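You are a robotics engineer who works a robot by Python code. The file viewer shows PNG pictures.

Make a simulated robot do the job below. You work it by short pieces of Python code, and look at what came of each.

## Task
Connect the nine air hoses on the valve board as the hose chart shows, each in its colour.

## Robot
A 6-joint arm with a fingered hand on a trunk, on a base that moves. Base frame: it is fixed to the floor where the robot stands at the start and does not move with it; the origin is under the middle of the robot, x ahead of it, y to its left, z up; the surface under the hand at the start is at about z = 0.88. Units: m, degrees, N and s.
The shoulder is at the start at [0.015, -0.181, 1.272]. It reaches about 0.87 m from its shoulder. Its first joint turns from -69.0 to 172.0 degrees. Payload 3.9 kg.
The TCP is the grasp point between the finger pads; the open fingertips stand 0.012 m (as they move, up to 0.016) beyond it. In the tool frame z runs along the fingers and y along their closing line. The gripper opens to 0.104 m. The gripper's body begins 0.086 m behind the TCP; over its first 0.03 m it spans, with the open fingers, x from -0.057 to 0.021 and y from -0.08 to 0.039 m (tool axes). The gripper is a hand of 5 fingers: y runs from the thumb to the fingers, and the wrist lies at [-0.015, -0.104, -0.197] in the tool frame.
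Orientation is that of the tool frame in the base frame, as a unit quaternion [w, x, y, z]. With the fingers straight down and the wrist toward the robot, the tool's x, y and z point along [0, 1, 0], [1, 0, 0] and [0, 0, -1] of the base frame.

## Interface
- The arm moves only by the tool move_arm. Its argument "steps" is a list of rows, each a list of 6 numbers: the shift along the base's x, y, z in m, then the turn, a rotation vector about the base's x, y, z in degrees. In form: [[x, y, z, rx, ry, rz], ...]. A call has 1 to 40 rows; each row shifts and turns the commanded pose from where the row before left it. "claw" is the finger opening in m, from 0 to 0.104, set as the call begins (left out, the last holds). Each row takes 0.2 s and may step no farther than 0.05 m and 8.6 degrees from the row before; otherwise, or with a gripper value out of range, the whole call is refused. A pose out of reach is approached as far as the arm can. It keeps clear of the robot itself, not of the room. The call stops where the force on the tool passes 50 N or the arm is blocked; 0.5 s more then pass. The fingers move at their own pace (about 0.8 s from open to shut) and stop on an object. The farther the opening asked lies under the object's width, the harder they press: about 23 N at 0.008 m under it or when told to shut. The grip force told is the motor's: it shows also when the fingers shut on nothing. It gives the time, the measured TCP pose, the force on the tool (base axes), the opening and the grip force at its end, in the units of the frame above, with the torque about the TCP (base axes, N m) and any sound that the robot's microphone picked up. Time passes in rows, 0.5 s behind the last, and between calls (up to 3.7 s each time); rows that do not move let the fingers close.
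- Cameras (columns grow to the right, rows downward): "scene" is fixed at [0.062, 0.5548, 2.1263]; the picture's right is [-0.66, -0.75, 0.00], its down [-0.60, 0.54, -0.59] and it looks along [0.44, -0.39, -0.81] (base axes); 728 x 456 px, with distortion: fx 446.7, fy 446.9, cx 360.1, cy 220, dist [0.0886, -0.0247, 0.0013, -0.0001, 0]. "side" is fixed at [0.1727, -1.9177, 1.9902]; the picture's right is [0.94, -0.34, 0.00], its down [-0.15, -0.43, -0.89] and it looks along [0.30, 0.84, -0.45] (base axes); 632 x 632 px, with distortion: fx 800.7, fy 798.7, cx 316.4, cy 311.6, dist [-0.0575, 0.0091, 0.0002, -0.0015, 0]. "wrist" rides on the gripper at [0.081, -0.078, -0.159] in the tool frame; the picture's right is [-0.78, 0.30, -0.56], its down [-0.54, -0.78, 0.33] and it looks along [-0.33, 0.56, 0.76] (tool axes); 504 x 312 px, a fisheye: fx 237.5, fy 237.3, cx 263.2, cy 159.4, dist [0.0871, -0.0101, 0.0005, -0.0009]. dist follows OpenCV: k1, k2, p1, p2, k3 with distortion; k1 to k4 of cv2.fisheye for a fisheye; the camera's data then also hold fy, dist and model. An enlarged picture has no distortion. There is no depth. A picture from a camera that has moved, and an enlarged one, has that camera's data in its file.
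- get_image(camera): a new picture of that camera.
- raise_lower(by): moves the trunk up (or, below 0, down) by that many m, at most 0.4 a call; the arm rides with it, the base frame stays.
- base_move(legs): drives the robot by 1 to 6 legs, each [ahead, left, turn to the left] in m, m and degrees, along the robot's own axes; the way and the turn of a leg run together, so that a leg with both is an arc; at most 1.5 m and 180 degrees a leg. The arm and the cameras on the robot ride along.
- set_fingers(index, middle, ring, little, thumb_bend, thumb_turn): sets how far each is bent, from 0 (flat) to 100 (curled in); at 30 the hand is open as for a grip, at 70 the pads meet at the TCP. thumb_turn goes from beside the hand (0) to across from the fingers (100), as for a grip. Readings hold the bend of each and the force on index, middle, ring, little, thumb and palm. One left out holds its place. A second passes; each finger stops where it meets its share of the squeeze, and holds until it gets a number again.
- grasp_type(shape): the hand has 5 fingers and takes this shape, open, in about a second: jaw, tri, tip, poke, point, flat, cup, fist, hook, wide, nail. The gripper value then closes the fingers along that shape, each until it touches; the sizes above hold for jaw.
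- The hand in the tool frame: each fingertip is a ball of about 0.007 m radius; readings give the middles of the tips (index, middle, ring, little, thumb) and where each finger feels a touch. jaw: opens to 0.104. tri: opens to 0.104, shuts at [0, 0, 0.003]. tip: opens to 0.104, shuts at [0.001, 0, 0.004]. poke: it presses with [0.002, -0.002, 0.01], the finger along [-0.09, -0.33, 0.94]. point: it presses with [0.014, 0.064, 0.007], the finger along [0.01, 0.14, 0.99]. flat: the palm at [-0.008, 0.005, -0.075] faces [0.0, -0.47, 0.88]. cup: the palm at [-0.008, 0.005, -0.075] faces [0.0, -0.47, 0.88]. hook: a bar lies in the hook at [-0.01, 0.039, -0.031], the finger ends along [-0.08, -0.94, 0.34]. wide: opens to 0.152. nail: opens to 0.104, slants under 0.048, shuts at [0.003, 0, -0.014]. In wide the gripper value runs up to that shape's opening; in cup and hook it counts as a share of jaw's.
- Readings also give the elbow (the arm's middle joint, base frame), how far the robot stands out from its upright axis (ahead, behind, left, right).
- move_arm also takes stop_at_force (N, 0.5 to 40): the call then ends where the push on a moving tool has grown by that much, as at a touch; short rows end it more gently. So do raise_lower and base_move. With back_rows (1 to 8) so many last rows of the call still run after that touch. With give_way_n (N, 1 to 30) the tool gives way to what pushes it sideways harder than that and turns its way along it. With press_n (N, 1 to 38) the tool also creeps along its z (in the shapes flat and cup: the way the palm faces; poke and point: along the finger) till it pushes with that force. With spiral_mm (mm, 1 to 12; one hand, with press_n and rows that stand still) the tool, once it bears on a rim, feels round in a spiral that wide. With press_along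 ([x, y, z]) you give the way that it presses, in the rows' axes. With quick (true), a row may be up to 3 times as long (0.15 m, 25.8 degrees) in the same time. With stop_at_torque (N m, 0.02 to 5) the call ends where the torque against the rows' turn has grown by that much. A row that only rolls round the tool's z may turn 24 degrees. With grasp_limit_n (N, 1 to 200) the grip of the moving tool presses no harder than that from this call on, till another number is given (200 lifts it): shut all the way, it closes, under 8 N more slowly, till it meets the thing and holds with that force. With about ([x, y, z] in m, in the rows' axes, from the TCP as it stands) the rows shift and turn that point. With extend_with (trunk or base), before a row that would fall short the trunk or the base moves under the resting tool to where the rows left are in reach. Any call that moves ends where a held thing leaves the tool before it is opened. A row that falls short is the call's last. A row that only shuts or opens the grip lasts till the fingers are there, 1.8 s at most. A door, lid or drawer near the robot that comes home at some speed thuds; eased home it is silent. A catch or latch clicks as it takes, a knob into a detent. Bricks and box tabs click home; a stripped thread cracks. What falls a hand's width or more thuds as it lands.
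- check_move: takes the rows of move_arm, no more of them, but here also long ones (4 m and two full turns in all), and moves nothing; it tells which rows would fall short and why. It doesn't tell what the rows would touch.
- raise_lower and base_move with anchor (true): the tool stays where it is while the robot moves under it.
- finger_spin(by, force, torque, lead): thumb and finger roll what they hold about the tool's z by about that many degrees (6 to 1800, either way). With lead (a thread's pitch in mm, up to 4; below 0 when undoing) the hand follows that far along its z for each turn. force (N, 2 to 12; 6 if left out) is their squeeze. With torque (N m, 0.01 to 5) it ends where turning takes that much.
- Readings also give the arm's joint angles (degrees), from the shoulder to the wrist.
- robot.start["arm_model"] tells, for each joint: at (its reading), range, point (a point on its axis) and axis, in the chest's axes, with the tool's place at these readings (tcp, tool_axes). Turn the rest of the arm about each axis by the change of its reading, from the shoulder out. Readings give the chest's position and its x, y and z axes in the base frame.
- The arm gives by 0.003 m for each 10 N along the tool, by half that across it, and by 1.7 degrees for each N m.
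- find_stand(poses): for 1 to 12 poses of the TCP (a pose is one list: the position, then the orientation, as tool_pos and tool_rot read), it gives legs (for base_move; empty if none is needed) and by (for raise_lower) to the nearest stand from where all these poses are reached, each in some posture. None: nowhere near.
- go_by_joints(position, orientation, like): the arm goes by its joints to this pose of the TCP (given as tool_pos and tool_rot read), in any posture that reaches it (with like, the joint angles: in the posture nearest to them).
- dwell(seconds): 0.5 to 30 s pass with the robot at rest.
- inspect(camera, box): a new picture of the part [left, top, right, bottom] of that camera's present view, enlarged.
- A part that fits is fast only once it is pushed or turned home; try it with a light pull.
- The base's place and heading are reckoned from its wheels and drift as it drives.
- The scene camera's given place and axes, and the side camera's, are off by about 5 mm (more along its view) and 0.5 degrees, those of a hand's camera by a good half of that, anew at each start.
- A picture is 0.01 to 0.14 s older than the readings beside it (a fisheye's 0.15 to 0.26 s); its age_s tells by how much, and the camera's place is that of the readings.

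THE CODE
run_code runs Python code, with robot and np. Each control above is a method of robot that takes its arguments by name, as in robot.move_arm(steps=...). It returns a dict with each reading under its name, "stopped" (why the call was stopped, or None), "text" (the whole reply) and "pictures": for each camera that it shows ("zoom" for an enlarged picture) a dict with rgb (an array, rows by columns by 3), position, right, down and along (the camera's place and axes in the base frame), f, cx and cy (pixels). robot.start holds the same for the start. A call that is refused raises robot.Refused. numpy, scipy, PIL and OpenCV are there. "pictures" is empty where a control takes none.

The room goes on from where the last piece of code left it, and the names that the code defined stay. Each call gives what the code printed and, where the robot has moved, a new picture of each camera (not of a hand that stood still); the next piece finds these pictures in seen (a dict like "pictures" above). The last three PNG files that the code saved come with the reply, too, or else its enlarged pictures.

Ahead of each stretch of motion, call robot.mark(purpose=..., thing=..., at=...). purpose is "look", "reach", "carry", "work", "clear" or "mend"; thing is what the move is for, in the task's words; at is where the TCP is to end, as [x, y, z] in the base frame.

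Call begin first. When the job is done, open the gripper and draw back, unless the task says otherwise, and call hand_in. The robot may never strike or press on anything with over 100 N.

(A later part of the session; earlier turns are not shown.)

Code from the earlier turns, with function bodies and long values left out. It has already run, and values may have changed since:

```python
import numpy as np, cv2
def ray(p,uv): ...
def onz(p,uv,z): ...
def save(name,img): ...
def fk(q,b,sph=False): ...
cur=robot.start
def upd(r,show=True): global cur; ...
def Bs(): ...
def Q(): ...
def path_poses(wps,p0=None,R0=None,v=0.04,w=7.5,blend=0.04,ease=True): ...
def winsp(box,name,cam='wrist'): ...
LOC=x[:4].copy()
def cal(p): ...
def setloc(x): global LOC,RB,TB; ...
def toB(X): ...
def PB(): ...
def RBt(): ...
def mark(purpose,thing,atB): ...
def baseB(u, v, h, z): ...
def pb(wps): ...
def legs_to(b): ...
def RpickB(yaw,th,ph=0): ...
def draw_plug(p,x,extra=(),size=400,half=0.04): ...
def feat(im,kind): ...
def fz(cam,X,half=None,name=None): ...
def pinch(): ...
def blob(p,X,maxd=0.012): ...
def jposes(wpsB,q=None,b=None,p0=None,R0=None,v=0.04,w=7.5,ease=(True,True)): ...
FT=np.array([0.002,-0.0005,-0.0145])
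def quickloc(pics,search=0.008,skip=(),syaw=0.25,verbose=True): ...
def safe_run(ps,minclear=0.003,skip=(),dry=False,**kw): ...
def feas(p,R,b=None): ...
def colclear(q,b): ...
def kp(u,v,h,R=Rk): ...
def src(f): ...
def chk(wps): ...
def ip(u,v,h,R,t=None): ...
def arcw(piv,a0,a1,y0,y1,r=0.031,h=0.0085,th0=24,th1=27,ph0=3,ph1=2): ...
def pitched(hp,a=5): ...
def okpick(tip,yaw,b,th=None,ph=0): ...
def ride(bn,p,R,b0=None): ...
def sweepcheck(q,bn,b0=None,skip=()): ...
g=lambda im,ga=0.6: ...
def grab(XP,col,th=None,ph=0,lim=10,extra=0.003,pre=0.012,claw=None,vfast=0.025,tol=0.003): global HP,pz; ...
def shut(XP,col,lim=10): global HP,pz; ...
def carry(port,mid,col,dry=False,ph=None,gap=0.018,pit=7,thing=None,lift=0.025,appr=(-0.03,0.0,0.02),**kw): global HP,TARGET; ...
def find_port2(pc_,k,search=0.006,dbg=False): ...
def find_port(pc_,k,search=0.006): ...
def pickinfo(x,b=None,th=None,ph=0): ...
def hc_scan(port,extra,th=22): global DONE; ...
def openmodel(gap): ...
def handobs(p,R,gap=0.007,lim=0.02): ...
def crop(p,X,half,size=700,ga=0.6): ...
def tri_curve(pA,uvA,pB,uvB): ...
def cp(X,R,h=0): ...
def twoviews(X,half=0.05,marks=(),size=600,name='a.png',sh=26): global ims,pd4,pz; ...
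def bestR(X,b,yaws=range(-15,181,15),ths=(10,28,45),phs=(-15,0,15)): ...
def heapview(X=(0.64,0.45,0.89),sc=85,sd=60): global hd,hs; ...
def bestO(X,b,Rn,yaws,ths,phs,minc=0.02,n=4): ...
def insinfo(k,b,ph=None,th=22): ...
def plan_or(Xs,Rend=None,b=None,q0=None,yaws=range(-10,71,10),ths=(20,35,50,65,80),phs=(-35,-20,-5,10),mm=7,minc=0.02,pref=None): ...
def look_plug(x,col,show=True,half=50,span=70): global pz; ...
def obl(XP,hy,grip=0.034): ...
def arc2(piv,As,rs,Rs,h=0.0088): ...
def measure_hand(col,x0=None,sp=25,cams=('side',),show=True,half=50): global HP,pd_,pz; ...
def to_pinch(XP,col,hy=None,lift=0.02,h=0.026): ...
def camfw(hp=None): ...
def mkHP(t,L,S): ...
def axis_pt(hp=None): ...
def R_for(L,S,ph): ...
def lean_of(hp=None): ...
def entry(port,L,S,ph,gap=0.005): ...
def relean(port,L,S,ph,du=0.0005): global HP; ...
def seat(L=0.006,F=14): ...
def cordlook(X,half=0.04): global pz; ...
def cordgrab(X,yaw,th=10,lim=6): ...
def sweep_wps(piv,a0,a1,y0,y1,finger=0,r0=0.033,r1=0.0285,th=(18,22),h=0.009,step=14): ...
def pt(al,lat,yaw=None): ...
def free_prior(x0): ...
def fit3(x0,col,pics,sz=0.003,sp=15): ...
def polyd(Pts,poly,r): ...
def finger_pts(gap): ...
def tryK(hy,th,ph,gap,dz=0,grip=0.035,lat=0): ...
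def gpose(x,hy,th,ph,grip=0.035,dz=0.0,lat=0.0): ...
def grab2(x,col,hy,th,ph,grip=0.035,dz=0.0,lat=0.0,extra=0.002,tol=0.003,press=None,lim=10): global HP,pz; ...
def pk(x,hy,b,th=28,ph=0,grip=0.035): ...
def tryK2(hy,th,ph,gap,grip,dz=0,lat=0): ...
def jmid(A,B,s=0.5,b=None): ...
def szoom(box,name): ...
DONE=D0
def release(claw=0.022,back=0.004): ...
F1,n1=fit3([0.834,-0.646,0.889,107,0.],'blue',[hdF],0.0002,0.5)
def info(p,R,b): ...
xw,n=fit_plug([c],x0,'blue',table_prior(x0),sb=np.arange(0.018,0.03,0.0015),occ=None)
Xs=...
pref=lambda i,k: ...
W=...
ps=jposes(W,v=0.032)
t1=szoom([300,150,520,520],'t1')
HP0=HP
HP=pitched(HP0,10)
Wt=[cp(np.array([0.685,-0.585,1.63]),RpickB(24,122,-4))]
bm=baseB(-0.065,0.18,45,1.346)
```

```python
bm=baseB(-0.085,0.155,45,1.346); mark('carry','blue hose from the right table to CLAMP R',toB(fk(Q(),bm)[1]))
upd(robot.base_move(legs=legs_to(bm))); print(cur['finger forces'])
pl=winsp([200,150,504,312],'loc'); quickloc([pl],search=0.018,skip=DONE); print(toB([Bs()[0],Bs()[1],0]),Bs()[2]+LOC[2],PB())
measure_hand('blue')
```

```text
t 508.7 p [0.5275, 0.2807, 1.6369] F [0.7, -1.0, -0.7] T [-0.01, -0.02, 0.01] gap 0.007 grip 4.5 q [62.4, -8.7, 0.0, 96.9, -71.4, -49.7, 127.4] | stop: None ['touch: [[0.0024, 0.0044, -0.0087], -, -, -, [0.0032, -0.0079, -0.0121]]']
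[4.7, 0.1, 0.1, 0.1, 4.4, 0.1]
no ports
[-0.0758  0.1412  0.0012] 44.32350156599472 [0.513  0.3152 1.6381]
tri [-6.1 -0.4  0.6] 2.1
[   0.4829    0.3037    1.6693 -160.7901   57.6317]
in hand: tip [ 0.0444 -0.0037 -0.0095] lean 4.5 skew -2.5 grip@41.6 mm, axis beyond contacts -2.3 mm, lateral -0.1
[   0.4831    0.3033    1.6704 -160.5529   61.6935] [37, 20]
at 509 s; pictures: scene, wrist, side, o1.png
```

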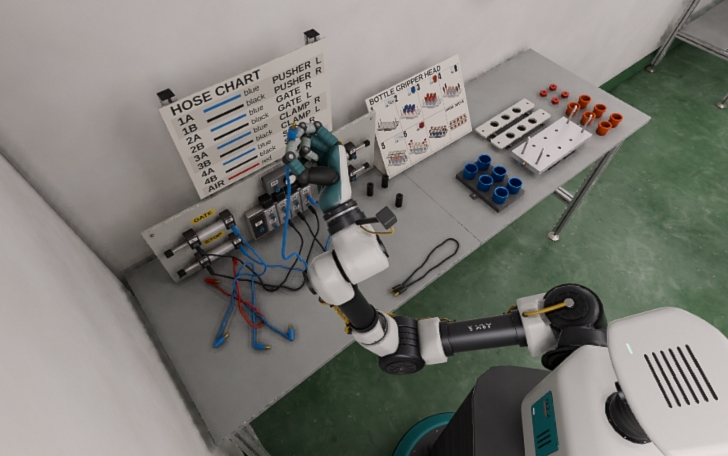

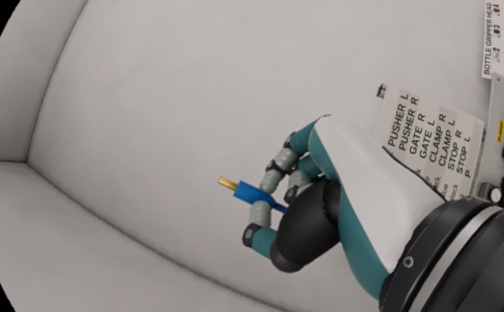

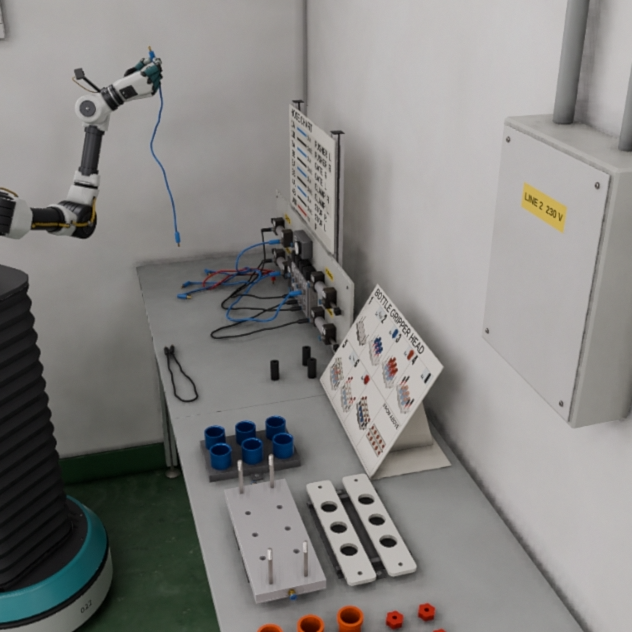

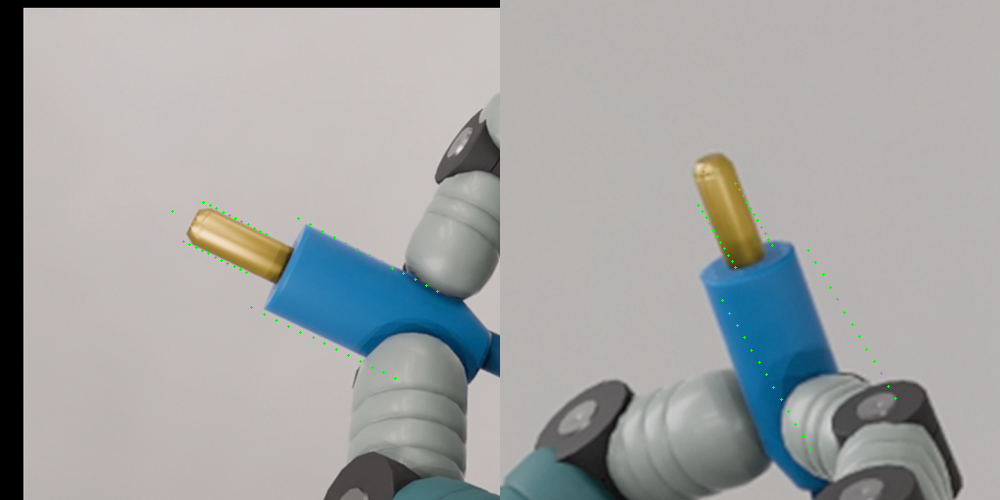

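```python
L_=LOC.copy(); L_[:2]+=(xw-F1)[:2]; setloc(L_)
HP=mkHP([0.0378,-0.004,-0.001],16,-2); measure_hand('blue')
def hang():
    p=szoom([120,200,220,300],'t1'); m=feat(p['rgb'],'brass')>0.4; m[int(0.62*m.shape[0]):]=False; ys,xs=np.nonzero(m)
    o,d=ray(cal(p),np.array([xs.mean(),ys.mean()])); return (o+d*(0.33-o[1])/d[1]).round(3)
for i in range(6): print(hang(),end=' '); robot.dwell(seconds=0.5) if False else None
print(PB()+RBt()@FT)
```

```text
tri [-4.5 -0.4 -0.3] 0.8
[   0.4839    0.3162    1.669  -158.9517   61.4806]
in hand: tip [ 0.0407 -0.0025 -0.0068] lean 12.6 skew 1.3 grip@37.7 mm, axis beyond contacts -4.8 mm, lateral -1.6
[   0.4851    0.3163    1.6687 -155.2289   70.3864] [44, 32]
[0.552 0.33  1.094] [0.553 0.33  1.092] [0.551 0.33  1.089] [0.546 0.33  1.087] [0.54  0.33  1.087] [0.533 0.33  1.088] [0.4994 0.32   1.6321]
at 514 s; pictures: o1.png
```

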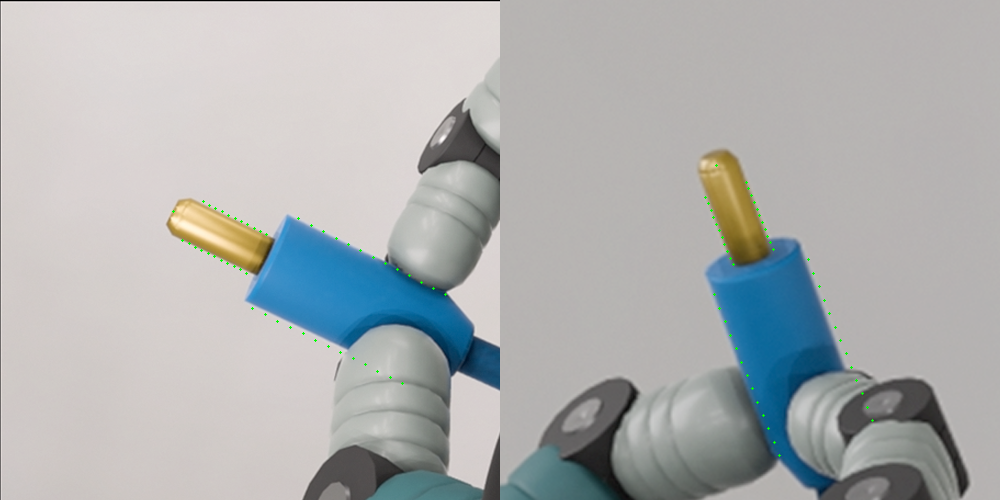

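```python
XR=np.array([0.66,-0.195,0.889,-20,0]); XF=np.array([0.485,0.31,0.889,112,0])
for u in (0.03,0.06,0.09):
  for v in (0.05,0.12,0.19,0.26):
    for h in (15,22,30,38):
        b=baseB(u,v,h,1.346); a=insinfo('CLAMP R',b,th=25); r_=pk(XR,-15,b)
        if None in a or r_ is None or a[0][0]<28: continue
        print((u,v,h),r_,a,insinfo('3A',b,th=25),pk(XF,115,b))
```

```text
(0.06, 0.12, 38) (16, 136, 92) [(30, 28), (61, 28)] [None, (31, 25)] (19, -69, 109)
(0.06, 0.19, 38) (8, 188, 92) [(33, 31), (64, 31)] [None, (49, 22)] (28, 8, 116)
(0.06, 0.26, 38) (0, 233, 88) [(29, 27), (63, 37)] [(30, 28), (60, 21)] (25, 85, 119)
(0.09, 0.05, 38) (12, 82, 96) [(41, 34), (65, 23)] [None, None] (5, -150, 104)
(0.09, 0.12, 30) (19, 87, 92) [(35, 33), (62, 29)] [None, (31, 17)] (6, -142, 109)
(0.09, 0.12, 38) (12, 139, 99) [(48, 35), (71, 24)] [None, (45, 19)] (14, -96, 113)
(0.09, 0.19, 30) (21, 138, 92) [(39, 37), (66, 31)] [None, (49, 23)] (19, -71, 116)
(0.09, 0.19, 38) (1, 202, 98) [(51, 38), (74, 27)] [(33, 28), (59, 17)] (24, -17, 120)
(0.09, 0.26, 30) (15, 184, 89) [(37, 35), (66, 35)] [(33, 31), (60, 22)] (23, 23, 121)
at 514 s; pictures: none, as the robot has not moved
```

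```python
bn=baseB(0.10,0.26,29,1.346)
Xs=[np.array(x) for x in ([0.48,0.345,1.54],[0.47,0.345,1.45],[0.475,0.29,1.385],[0.49,0.18,1.30],[0.505,0.09,1.23])]
pref=lambda i,k: (k[1]-[115,110,105,95,80][i])**2*0.5+abs(k[2])*2+(k[0]-[20,15,10,5,5][i])**2*0.1
W=plan_or(Xs,yaws=range(-20,41,10),ths=(70,80,90,100,110,120),phs=(-20,-10,0,10),pref=pref)
for x in W: print(feas(*x).round(0))
q=feas(*W[-1]); print(toB(fk(q,bn)[1]),sweepcheck(q,bn))
safe_run(jposes(W,v=0.028),skip=('table',),dry=True)
for i in range(8): print(hang(),end=' ')
```

```text
[((30, 120, -10), 11), ((20, 110, -20), 9), ((10, 100, -20), 11), ((0, 90, -10), 23), ((-10, 80, -20), 20)]
[ 48. -12.   0. 101. -85. -43. 136.]
[  35.  -14.    0.  103. -100.  -45.  135.]
[  28.  -12.    0.  106. -102.  -57.  130.]
[ 20.  -0.   0. 111. -89. -79. 132.]
[ 11.  16.   0. 109. -80. -95. 130.]
[0.6574 0.0372 1.226 ] {}
  sim 21 rows ok True margin 9 maxstep 5 q [ 11.  16.   0. 109. -80. -95. 130.] {}
    (0.49,0.35,1.58) (0.49,0.35,1.49) (0.49,0.33,1.42) (0.49,0.27,1.37) (0.50,0.20,1.32) (0.51,0.14,1.26) (0.52,0.09,1.23)
NOT RUN True {} would fall short: row 8, 9, 10, 11, 12 (row 8: the arm would meet the robot's body; short by 0.012 m and 2.0 degrees; another posture of the arm reaches the last pose; with extend_with the robot looks for a place from which the rows are in reach)
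[0.54  0.33  1.092] [0.54  0.33  1.092] [0.54  0.33  1.092] [0.54  0.33  1.092] [0.54  0.33  1.092] [0.54  0.33  1.092] [0.54  0.33  1.092] [0.54  0.33  1.092]
at 517 s; pictures: scene, wrist, side, 895_zoom.png, 896_zoom.png, 897_zoom.png
```

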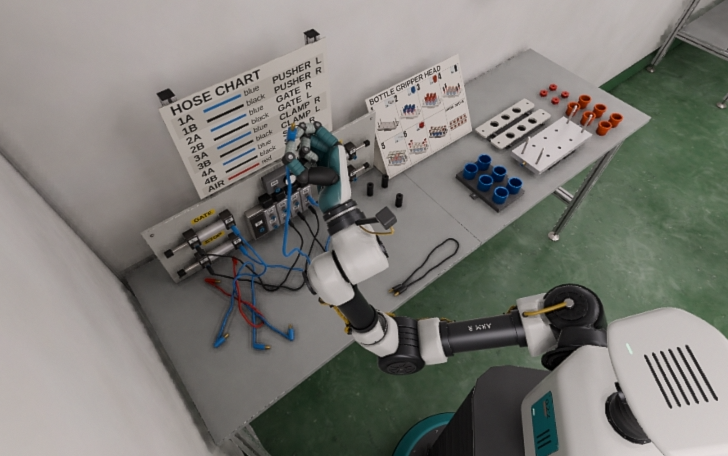

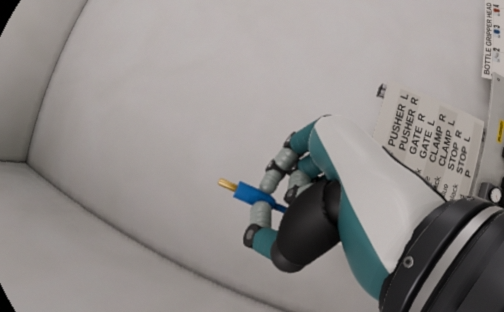

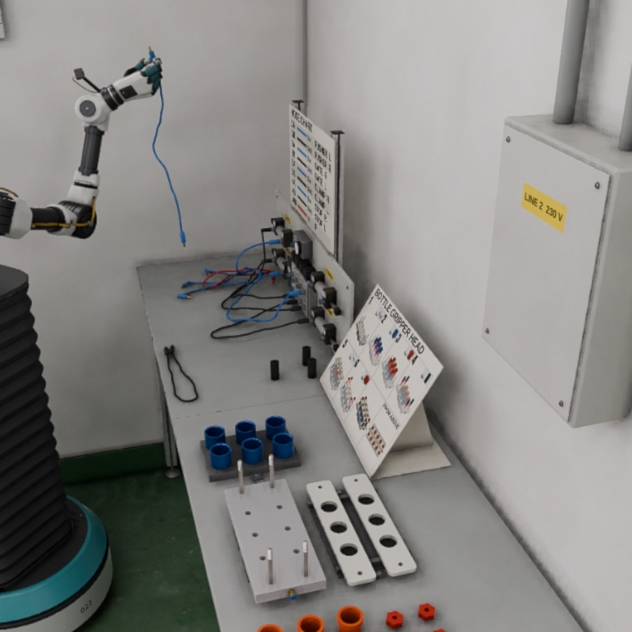

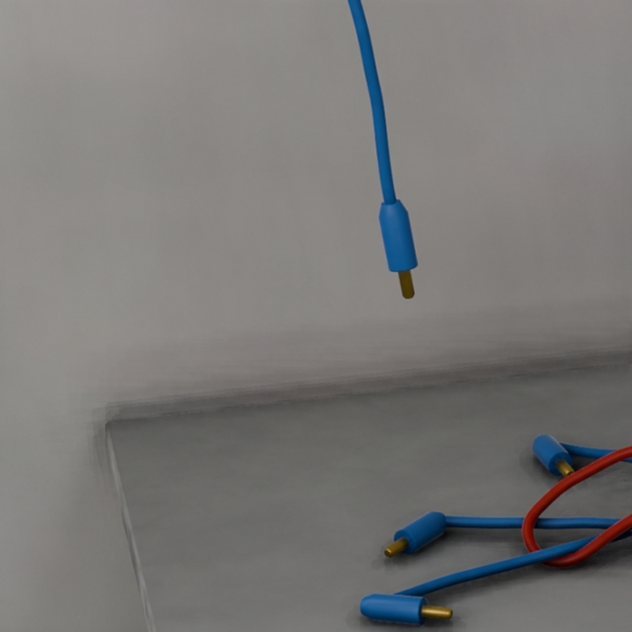

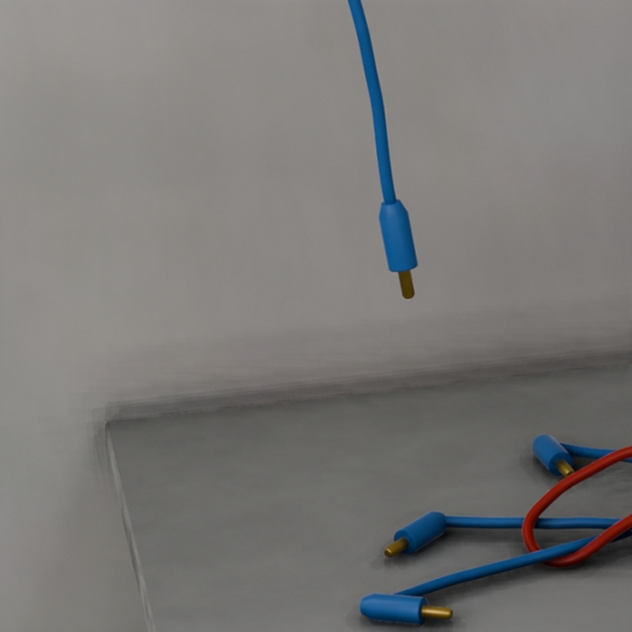

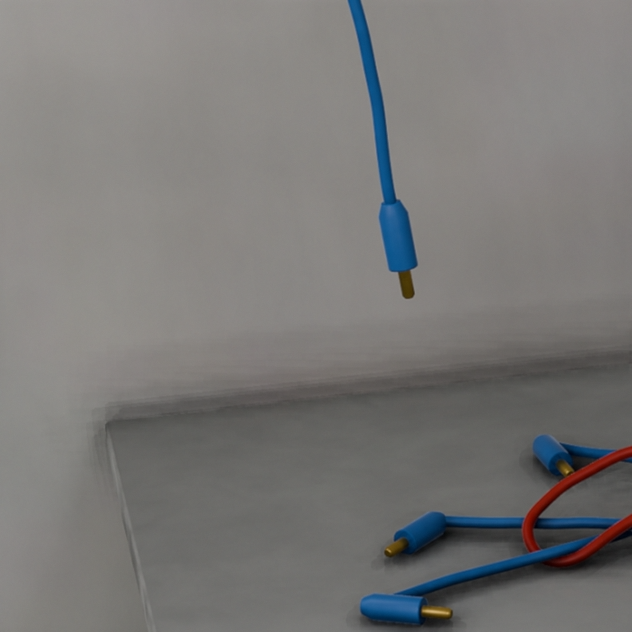

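```python
s_=src(plan_or).replace('pref=None):','pref=None,cc=-0.035):').replace('colclear(q,b)<-0.035','colclear(q,b)<cc'); exec(s_)
Xs=[np.array(x) for x in ([0.485,0.335,1.54],[0.47,0.325,1.45],[0.472,0.27,1.385],[0.482,0.17,1.30],[0.50,0.085,1.23])]
pref=lambda i,k: (k[1]-[115,110,105,95,80][i])**2*0.3+abs(k[2])*2+(k[0]-[20,15,10,5,5][i])**2*0.1
W=plan_or(Xs,yaws=range(-20,61,10),ths=(70,80,90,100,110,120),phs=(-30,-20,-10,0,10),pref=pref,cc=0.0)
for x in W: print(feas(*x).round(0),round(colclear(feas(*x),Bs())*1000))
q=feas(*W[-1]); print(toB(fk(q,bn)[1]),sweepcheck(q,bn))
safe_run(jposes(W,v=0.028),skip=('table',),dry=True)
```

```text
[((30, 120, 0), 9), ((10, 110, -10), 8), ((-10, 110, -10), 16), ((-20, 110, -20), 22), ((-20, 100, -20), 20)]
[ 50. -14.   0. 100. -85. -50. 141.] 70
[  39.  -15.    0.   98. -107.  -59.  143.] 24
[  34.   -7.    0.   92. -116.  -77.  150.] 4
[  18.    9.    0.   98. -109.  -85.  150.] 8
[  7.  19.   0. 100. -92. -95. 151.] 52
[0.6513 0.0328 1.2307] {}
  sim 20 rows ok True margin 8 maxstep 7 q [  7.  19.   0. 100. -92. -95. 151.] {}
    (0.50,0.34,1.60) (0.49,0.34,1.51) (0.48,0.32,1.44) (0.49,0.26,1.38) (0.49,0.20,1.33) (0.50,0.13,1.28) (0.51,0.08,1.23)
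NOT RUN True {} would fall short: row 8 (row 8: the arm would meet the robot's body; short by 0.003 m and 1.0 degrees; another posture of the arm reaches the last pose; with extend_with the robot looks for a place from which the rows are in reach)
at 517 s; pictures: scene, wrist, side
```

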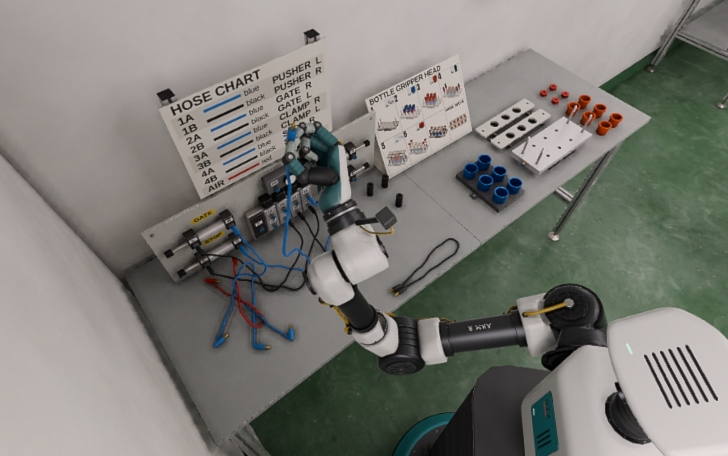

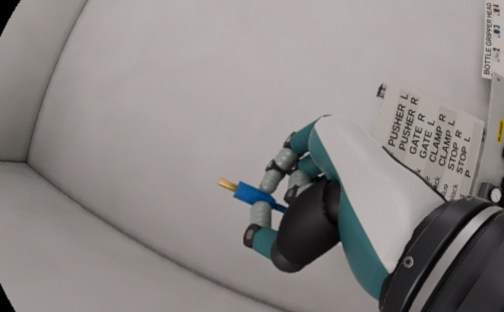

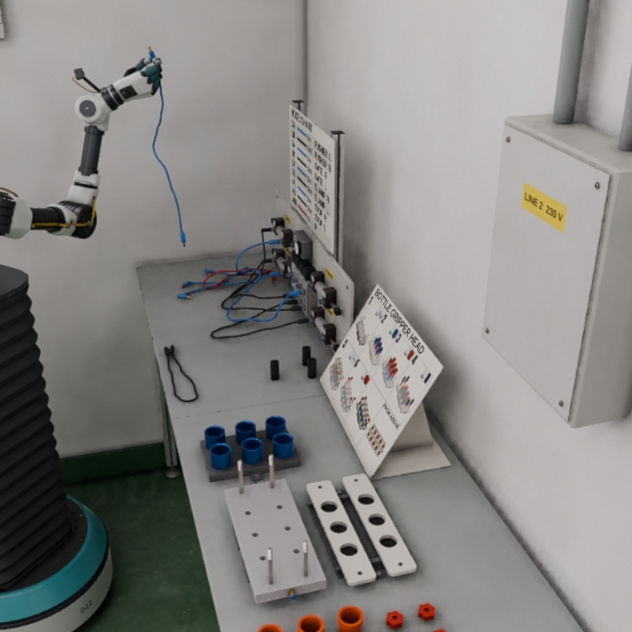

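```python
Xs=[np.array(x) for x in ([0.485,0.335,1.54],[0.476,0.325,1.45],[0.479,0.27,1.385],[0.488,0.17,1.30],[0.505,0.085,1.23])]
W=[cp(X,RpickB(*a)) for X,a in zip(Xs,[(36,115,-15),(34,106,-22),(24,98,-22),(8,88,-18),(-6,78,-18)])]
for x in W: print(feas(*x).round(0),round(colclear(feas(*x),Bs())*1000))
mark('carry','blue hose laid out toward CLAMP R',W[-1][0])
if safe_run(jposes(W,v=0.026),skip=('table',)):
    hs=fz('scene',np.array([0.52,0.27,0.89]),half=60); hd=fz('side',np.array([0.52,0.25,0.95]),half=70); save('a.png',g(hs['rgb'],0.7)); save('b.png',g(hd['rgb'],0.7))
```

```text
[ 47. -10.   0. 108. -66. -42. 115.] 58
[ 33. -11.   0. 114. -71. -39. 111.] -6
[ 24.  -8.   0. 118. -80. -49. 116.] -47
[ 14.   4.   0. 119. -82. -73. 123.] -24
[  9.  17.   0. 113. -75. -95. 128.] 44
  sim 22 rows ok True margin 11 maxstep 5 q [  9.  17.   0. 113. -75. -95. 128.] {}
    (0.51,0.33,1.63) (0.50,0.34,1.55) (0.49,0.34,1.48) (0.49,0.30,1.41) (0.50,0.25,1.36) (0.50,0.19,1.31) (0.51,0.13,1.27) (0.52,0.08,1.23)
t 522.4 p [0.5145, 0.0354, 1.2226] F [0.5, 0.4, 0.5] T [-0.02, 0.0, 0.0] gap 0.0062 grip 4.6 q [8.3, 15.7, 0.0, 112.9, -76.5, -94.2, 127.9] | stop: None ['touch: [[0.002, 0.004, -0.0098], -, -, -, [0.0006, -0.0079, -0.0108]]', "joints allow a turn about the tool's z of: [50.0, -90.0]"]
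at 523 s; pictures: scene, wrist, side, a.png, b.png
```

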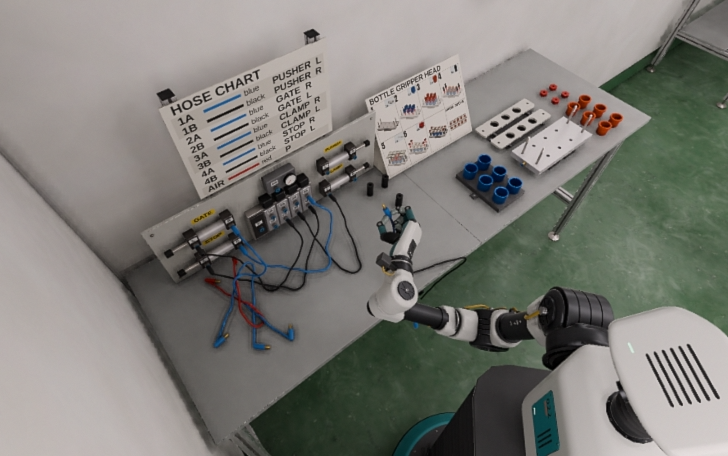

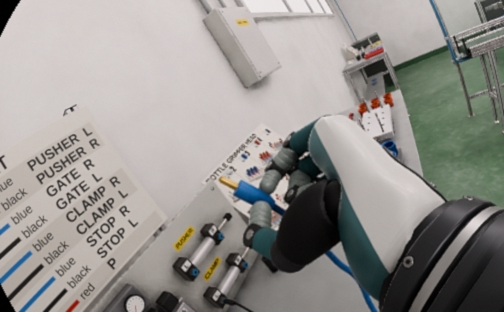

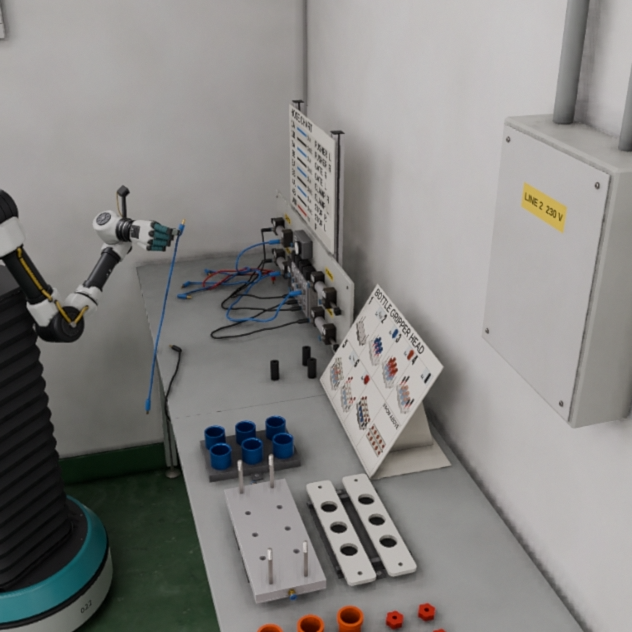

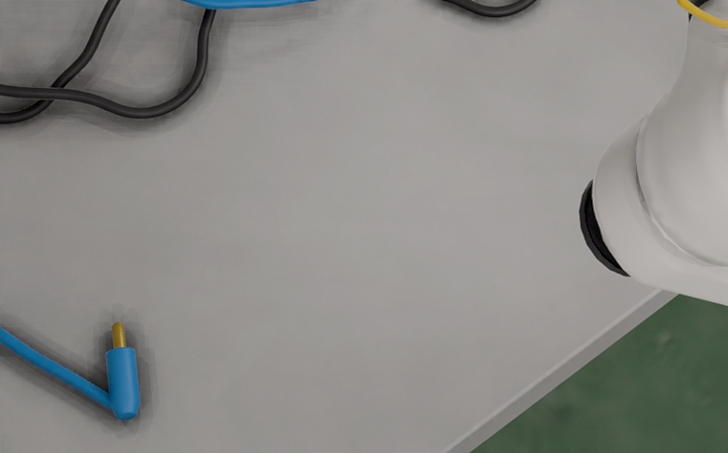

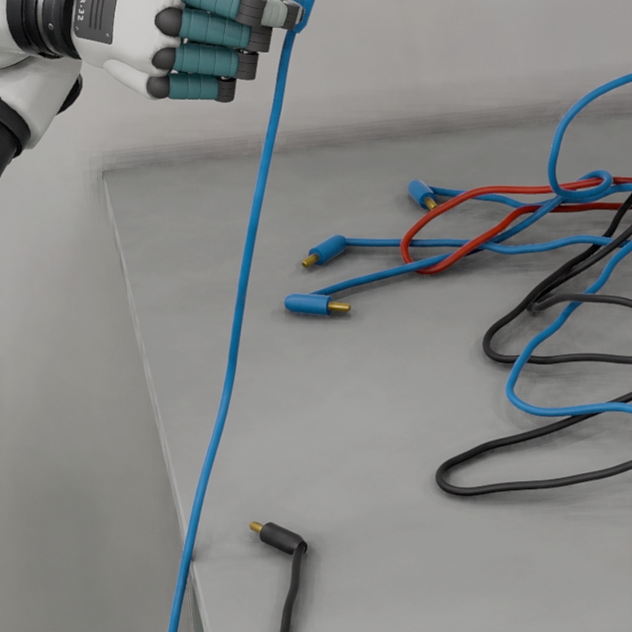

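```python
t1=szoom([125,320,235,450],'t1'); save('a.png',cv2.resize(g(t1['rgb'],0.7),None,fx=1.4,fy=1.4,interpolation=cv2.INTER_CUBIC))
t4=robot.inspect(camera='scene',box=[370,230,500,330])['pictures']['zoom']; save('b.png',g(t4['rgb'],0.6))
a=robot.get_image(camera='side')['pictures']['side']; save('c.png',a['rgb'])
```

```text
at 527 s; pictures: a.png, b.png, c.png
```

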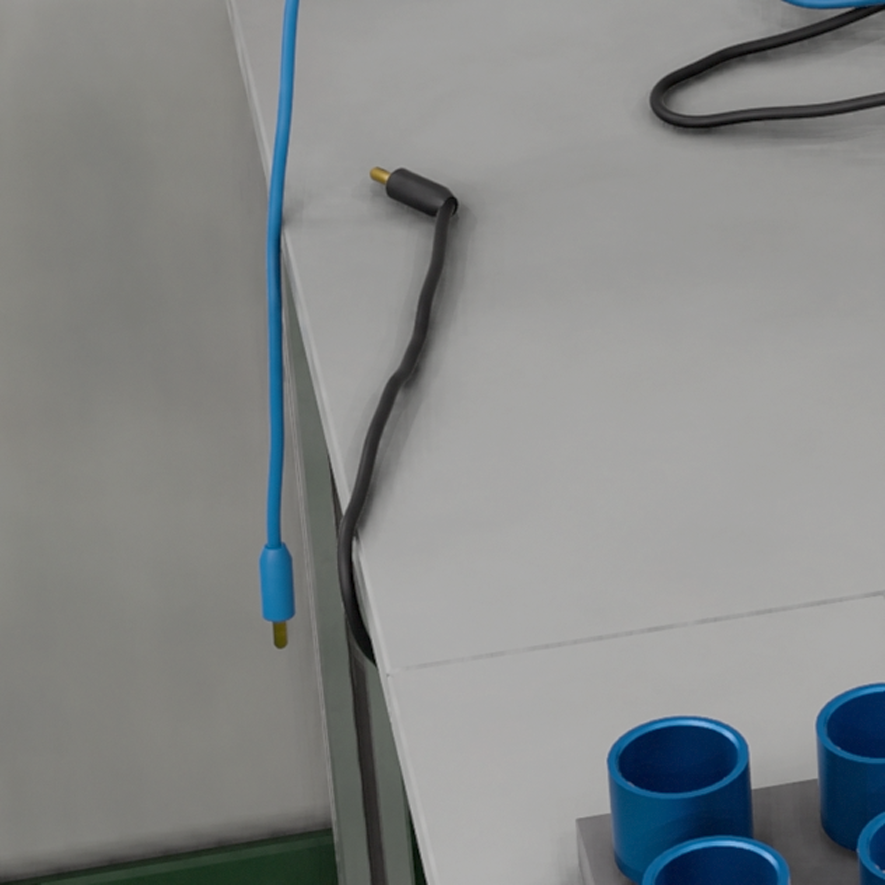

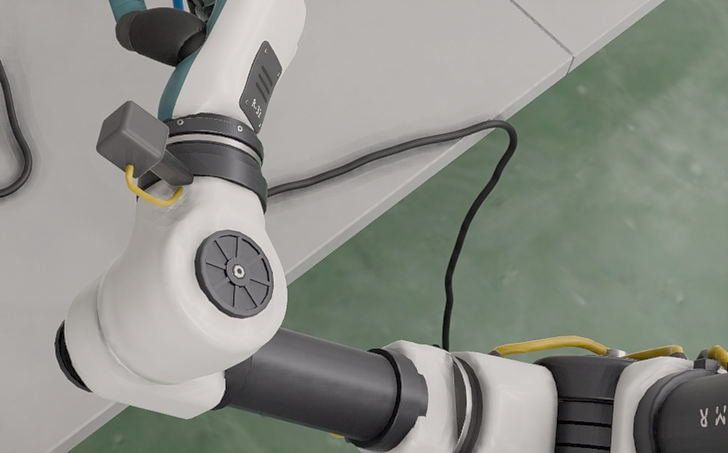

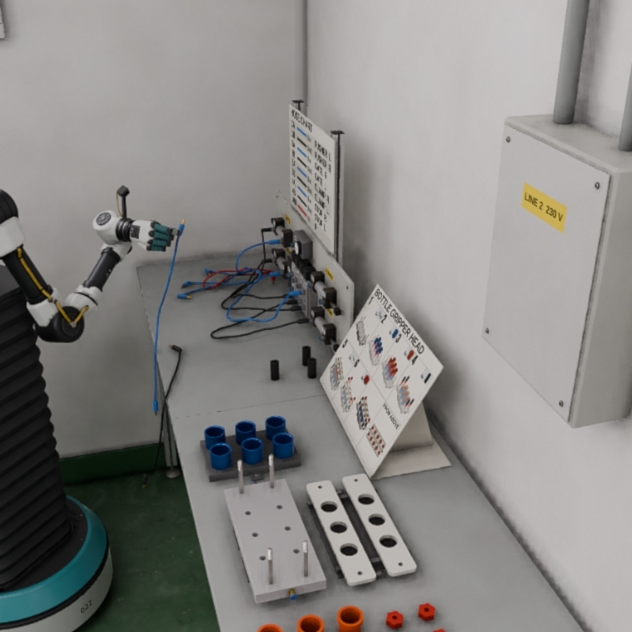

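```python
t2=szoom([160,335,195,365],'t2'); print(cur['time_s'])
for p_ in (hd,t1,t2):
    x,n=fit3(np.r_[onz(cal(hd),(251,523),0.889),140,0],'black',[p_],0.0005,2); print(x.round(4),n)
save('a.png',draw_plug(cal(t2),x,size=500,half=0.05))
print([onz(cal(t1),np.array(uv)/1.4,0.885).round(3) for uv in [(445,210),(430,290),(405,365),(375,440),(352,515)]],onz(cal(t1),np.array((278,225))/1.4,0.882).round(3))
```

```text
522.4
[  0.4511   0.0963   0.889  120.4019   0.196 ] [24]
[  0.4497   0.0947   0.889  150.9981  -0.173 ] [12]
[  0.4495   0.0936   0.889  152.2958  -0.1929] [13]
[array([0.476, 0.063, 0.885]), array([ 0.461, -0.   ,  0.885]), array([ 0.444, -0.055,  0.885]), array([ 0.426, -0.107,  0.885]), array([ 0.411, -0.158,  0.885])] [0.408 0.075 0.882]
at 531 s; pictures: a.png
```

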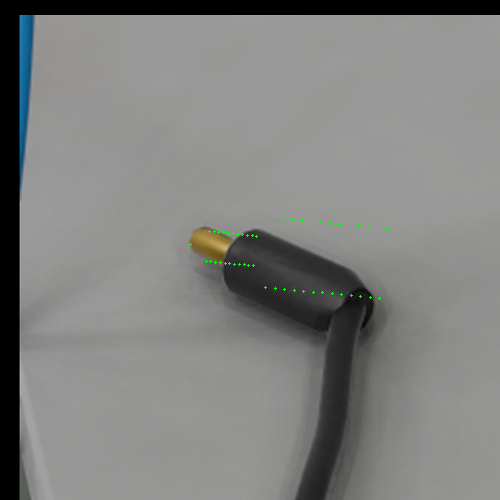

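```python
for p_ in (hd,t1,t2):
    bb=blob(cal(p_),np.array([0.453,0.09,0.889]),0.015); print(onz(cal(p_),bb[0],0.889).round(4))
Kb,n=fit3([0.451,0.096,0.889,120,0],'black',[t2],0.002,10); print(Kb.round(4),n); save('a.png',draw_plug(cal(t2),Kb,size=400,half=0.05))
```

```text
[0.4527 0.0929 0.889 ]
[0.4528 0.0928 0.889 ]
[0.4528 0.0925 0.889 ]
[  0.4505   0.0956   0.8889 123.1724  -1.227 ] [43]
at 531 s; pictures: a.png
```

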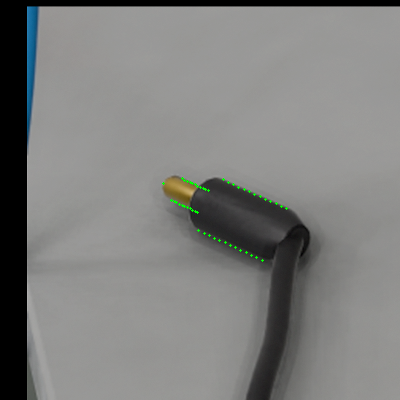

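```python
bn=baseB(0.10,0.26,29,1.346)
Xs=[np.array(x) for x in ([0.52,0.20,1.24],[0.535,0.32,1.26],[0.53,0.42,1.28])]
pref=lambda i,k: (k[1]-80)**2*0.2+abs(k[2])*1
W=plan_or(Xs,yaws=range(0,81,10),ths=(60,70,80,90),phs=(-30,-20,-10,0),pref=pref,cc=-0.02)
for x in W: print(feas(*x).round(0),round(colclear(feas(*x),Bs())*1000))
q=feas(*W[-1]); print(toB(fk(q,bn)[1]),sweepcheck(q,bn))
safe_run(jposes(W,v=0.028),skip=('table',),dry=True)
```

```text
[((0, 70, -10), 21), ((20, 80, 0), 12), ((40, 90, 0), 8)]
[ 27.  -2.   0. 101. -81. -91. 123.] -16
[ 30. -11.   0.  96. -77. -71. 132.] -19
[ 31. -15.   0.  92. -75. -50. 137.] -18
[0.7703 0.3623 1.2789] {}
  sim 14 rows ok True margin 8 maxstep 6 q [ 31. -15.   0.  92. -75. -50. 137.] {}
    (0.53,0.12,1.23) (0.53,0.20,1.23) (0.54,0.28,1.25) (0.55,0.36,1.26) (0.54,0.43,1.28)
NOT RUN True {} would fall short: row 11, 12, 13, 14 (row 11: the arm would meet the robot's body; short by 0.023 m and 5.0 degrees; another posture of the arm reaches the last pose; with extend_with the robot looks for a place from which the rows are in reach)
at 535 s; pictures: scene, wrist, side
```

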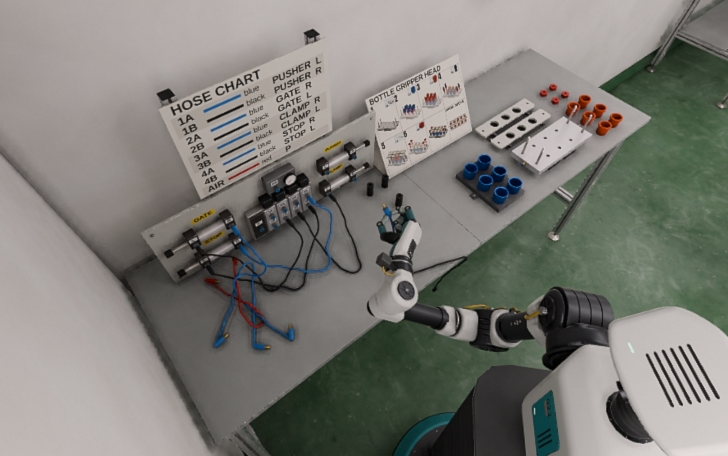

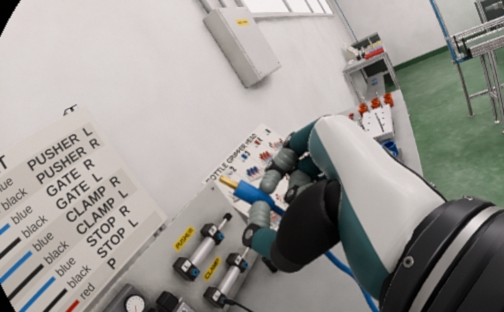

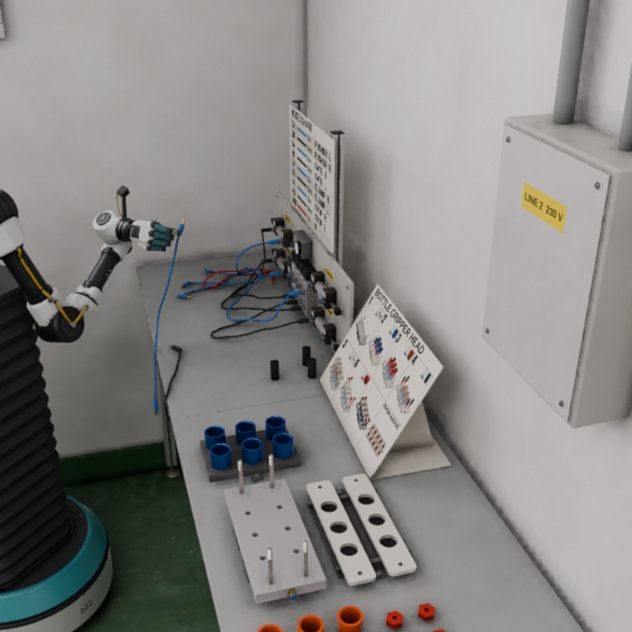

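```python
Xs=[np.array(x) for x in ([0.515,0.20,1.245],[0.525,0.31,1.26],[0.525,0.39,1.275])]
W=[cp(X,RpickB(*a)) for X,a in zip(Xs,[(16,80,-18),(38,84,-18),(52,88,-20)])]
for x in W: print(feas(*x).round(0),round(colclear(feas(*x),Bs())*1000))
print(toB(fk(feas(*W[-1]),bn)[1]))
mark('mend','draw the hanging blue hose back onto the table',W[-1][0])
if safe_run(jposes(W,v=0.026),skip=('table',)):
    t1=szoom([125,260,235,430],'t1'); save('a.png',g(t1['rgb'],0.7))
```

```text
[ 13.   3.   0. 113. -76. -70. 124.] -30
[ 17.  -3.   0. 109. -67. -48. 120.] -59
[ 22.  -6.   0. 102. -60. -33. 116.] -53
[0.7566 0.3366 1.2737]
  sim 14 rows ok True margin 17 maxstep 5 q [ 22.  -6.   0. 102. -60. -33. 116.] {}
    (0.52,0.12,1.22) (0.53,0.19,1.24) (0.53,0.26,1.25) (0.54,0.34,1.26) (0.53,0.40,1.27)
t 538.4 p [0.5576, 0.3527, 1.2748] F [0.0, -0.2, 0.1] T [0.01, 0.02, -0.01] gap 0.0062 grip 4.7 q [21.0, -7.3, 0.0, 102.5, -60.3, -33.1, 115.1] | stop: None ['touch: [[0.0023, 0.0041, -0.0094], -, -, -, [0.0025, -0.008, -0.0107]]', "joints allow a turn about the tool's z of: [10.0, -50.0]"]
at 539 s; pictures: scene, wrist, side, a.png
```

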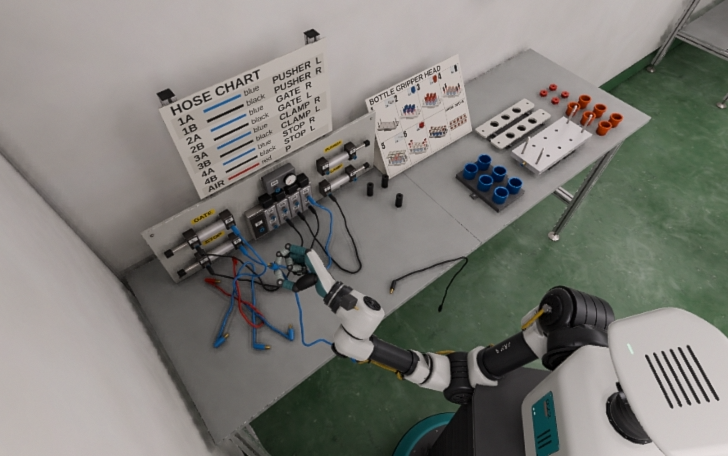

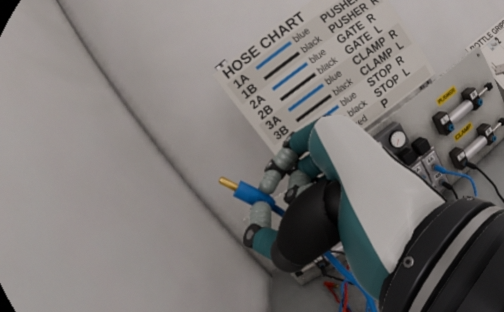

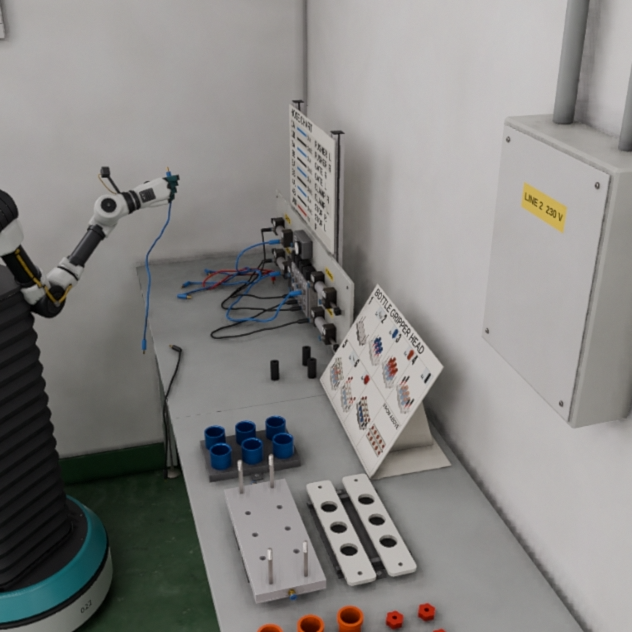

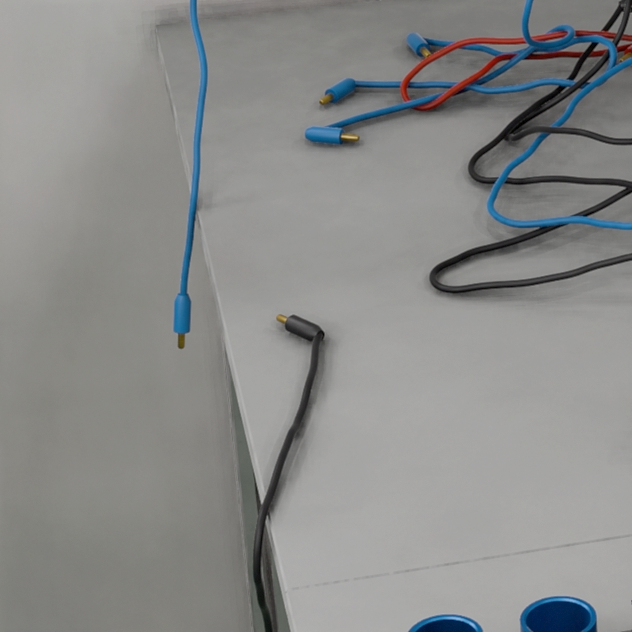

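```python
print(sweepcheck(Q(),bn))
mark('mend','draw the hanging blue hose back onto the table',np.array([0.75,0.42,1.37]))
upd(robot.base_move(legs=legs_to(bn)))
print(toB([Bs()[0],Bs()[1],0]),Bs()[2]+LOC[2],PB())
pl=winsp([150,150,504,312],'loc'); quickloc([pl],search=0.015,skip=DONE)
t1=szoom([125,230,265,380],'t1'); save('a.png',g(t1['rgb'],0.7))
```

```text
{}
t 541.1 p [0.7721, 0.2731, 1.2732] F [0.0, 0.3, 0.3] T [0.01, 0.02, -0.01] gap 0.0063 grip 4.2 q [21.0, -7.3, 0.0, 102.3, -60.5, -33.1, 115.4] | stop: None ['touch: [[0.0046, 0.0042, -0.0088], -, -, -, [0.0026, -0.0079, -0.0108]]']
[0.1019 0.2634 0.0012] 29.22350156599472 [0.755  0.3402 1.2744]
no ports
at 542 s; pictures: scene, wrist, side, a.png
```

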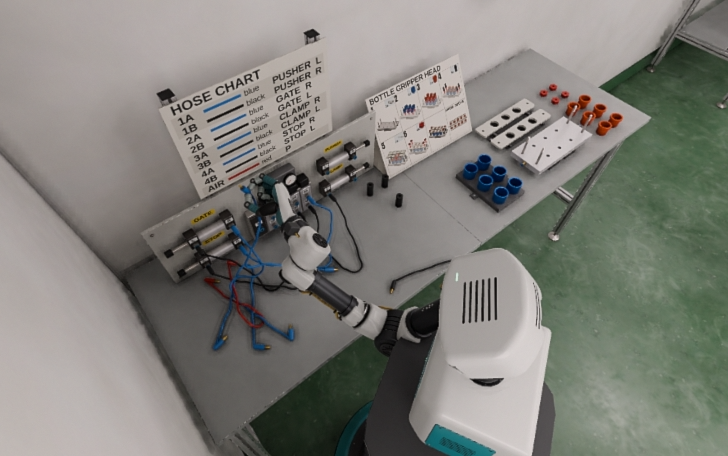

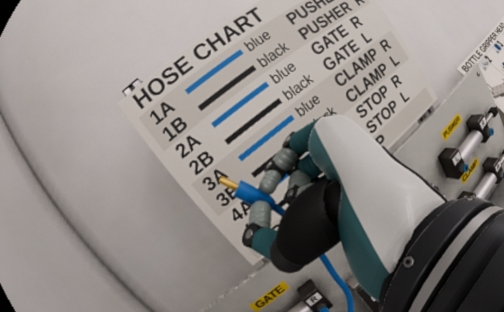

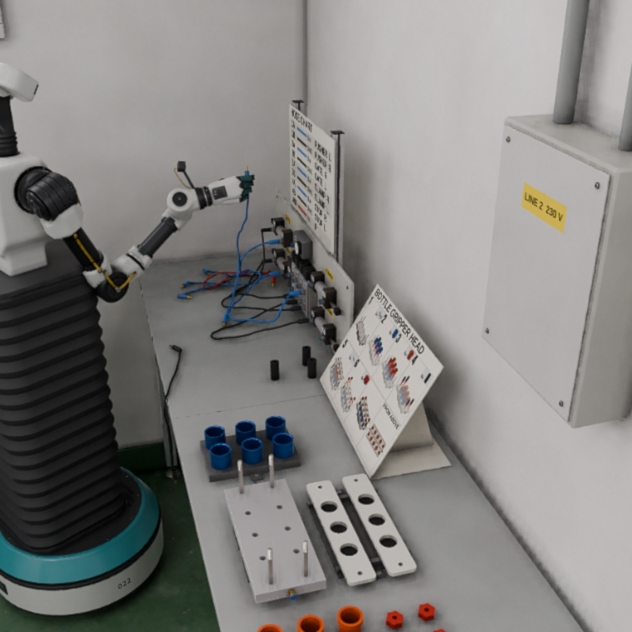

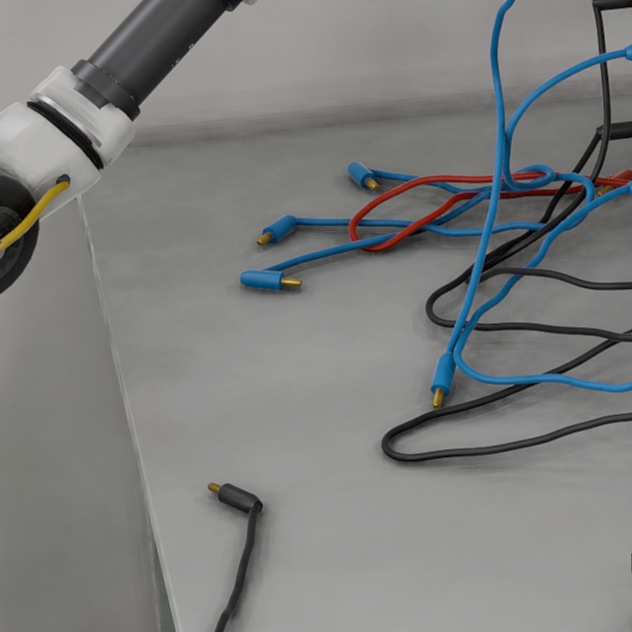

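```python
t1=szoom([190,180,300,345],'t1'); save('a.png',cv2.resize(g(t1['rgb'],0.7),None,fx=1.4,fy=1.4,interpolation=cv2.INTER_CUBIC))
t4=robot.inspect(camera='scene',box=[215,170,375,310])['pictures']['zoom']; save('b.png',cv2.resize(g(t4['rgb'],0.7),None,fx=1.4,fy=1.4,interpolation=cv2.INTER_CUBIC))
t3=winsp([270,215,400,312],'t3'); save('c.png',g(t3['rgb'],0.7))
```

```text
at 544 s; pictures: a.png, b.png, c.png
```

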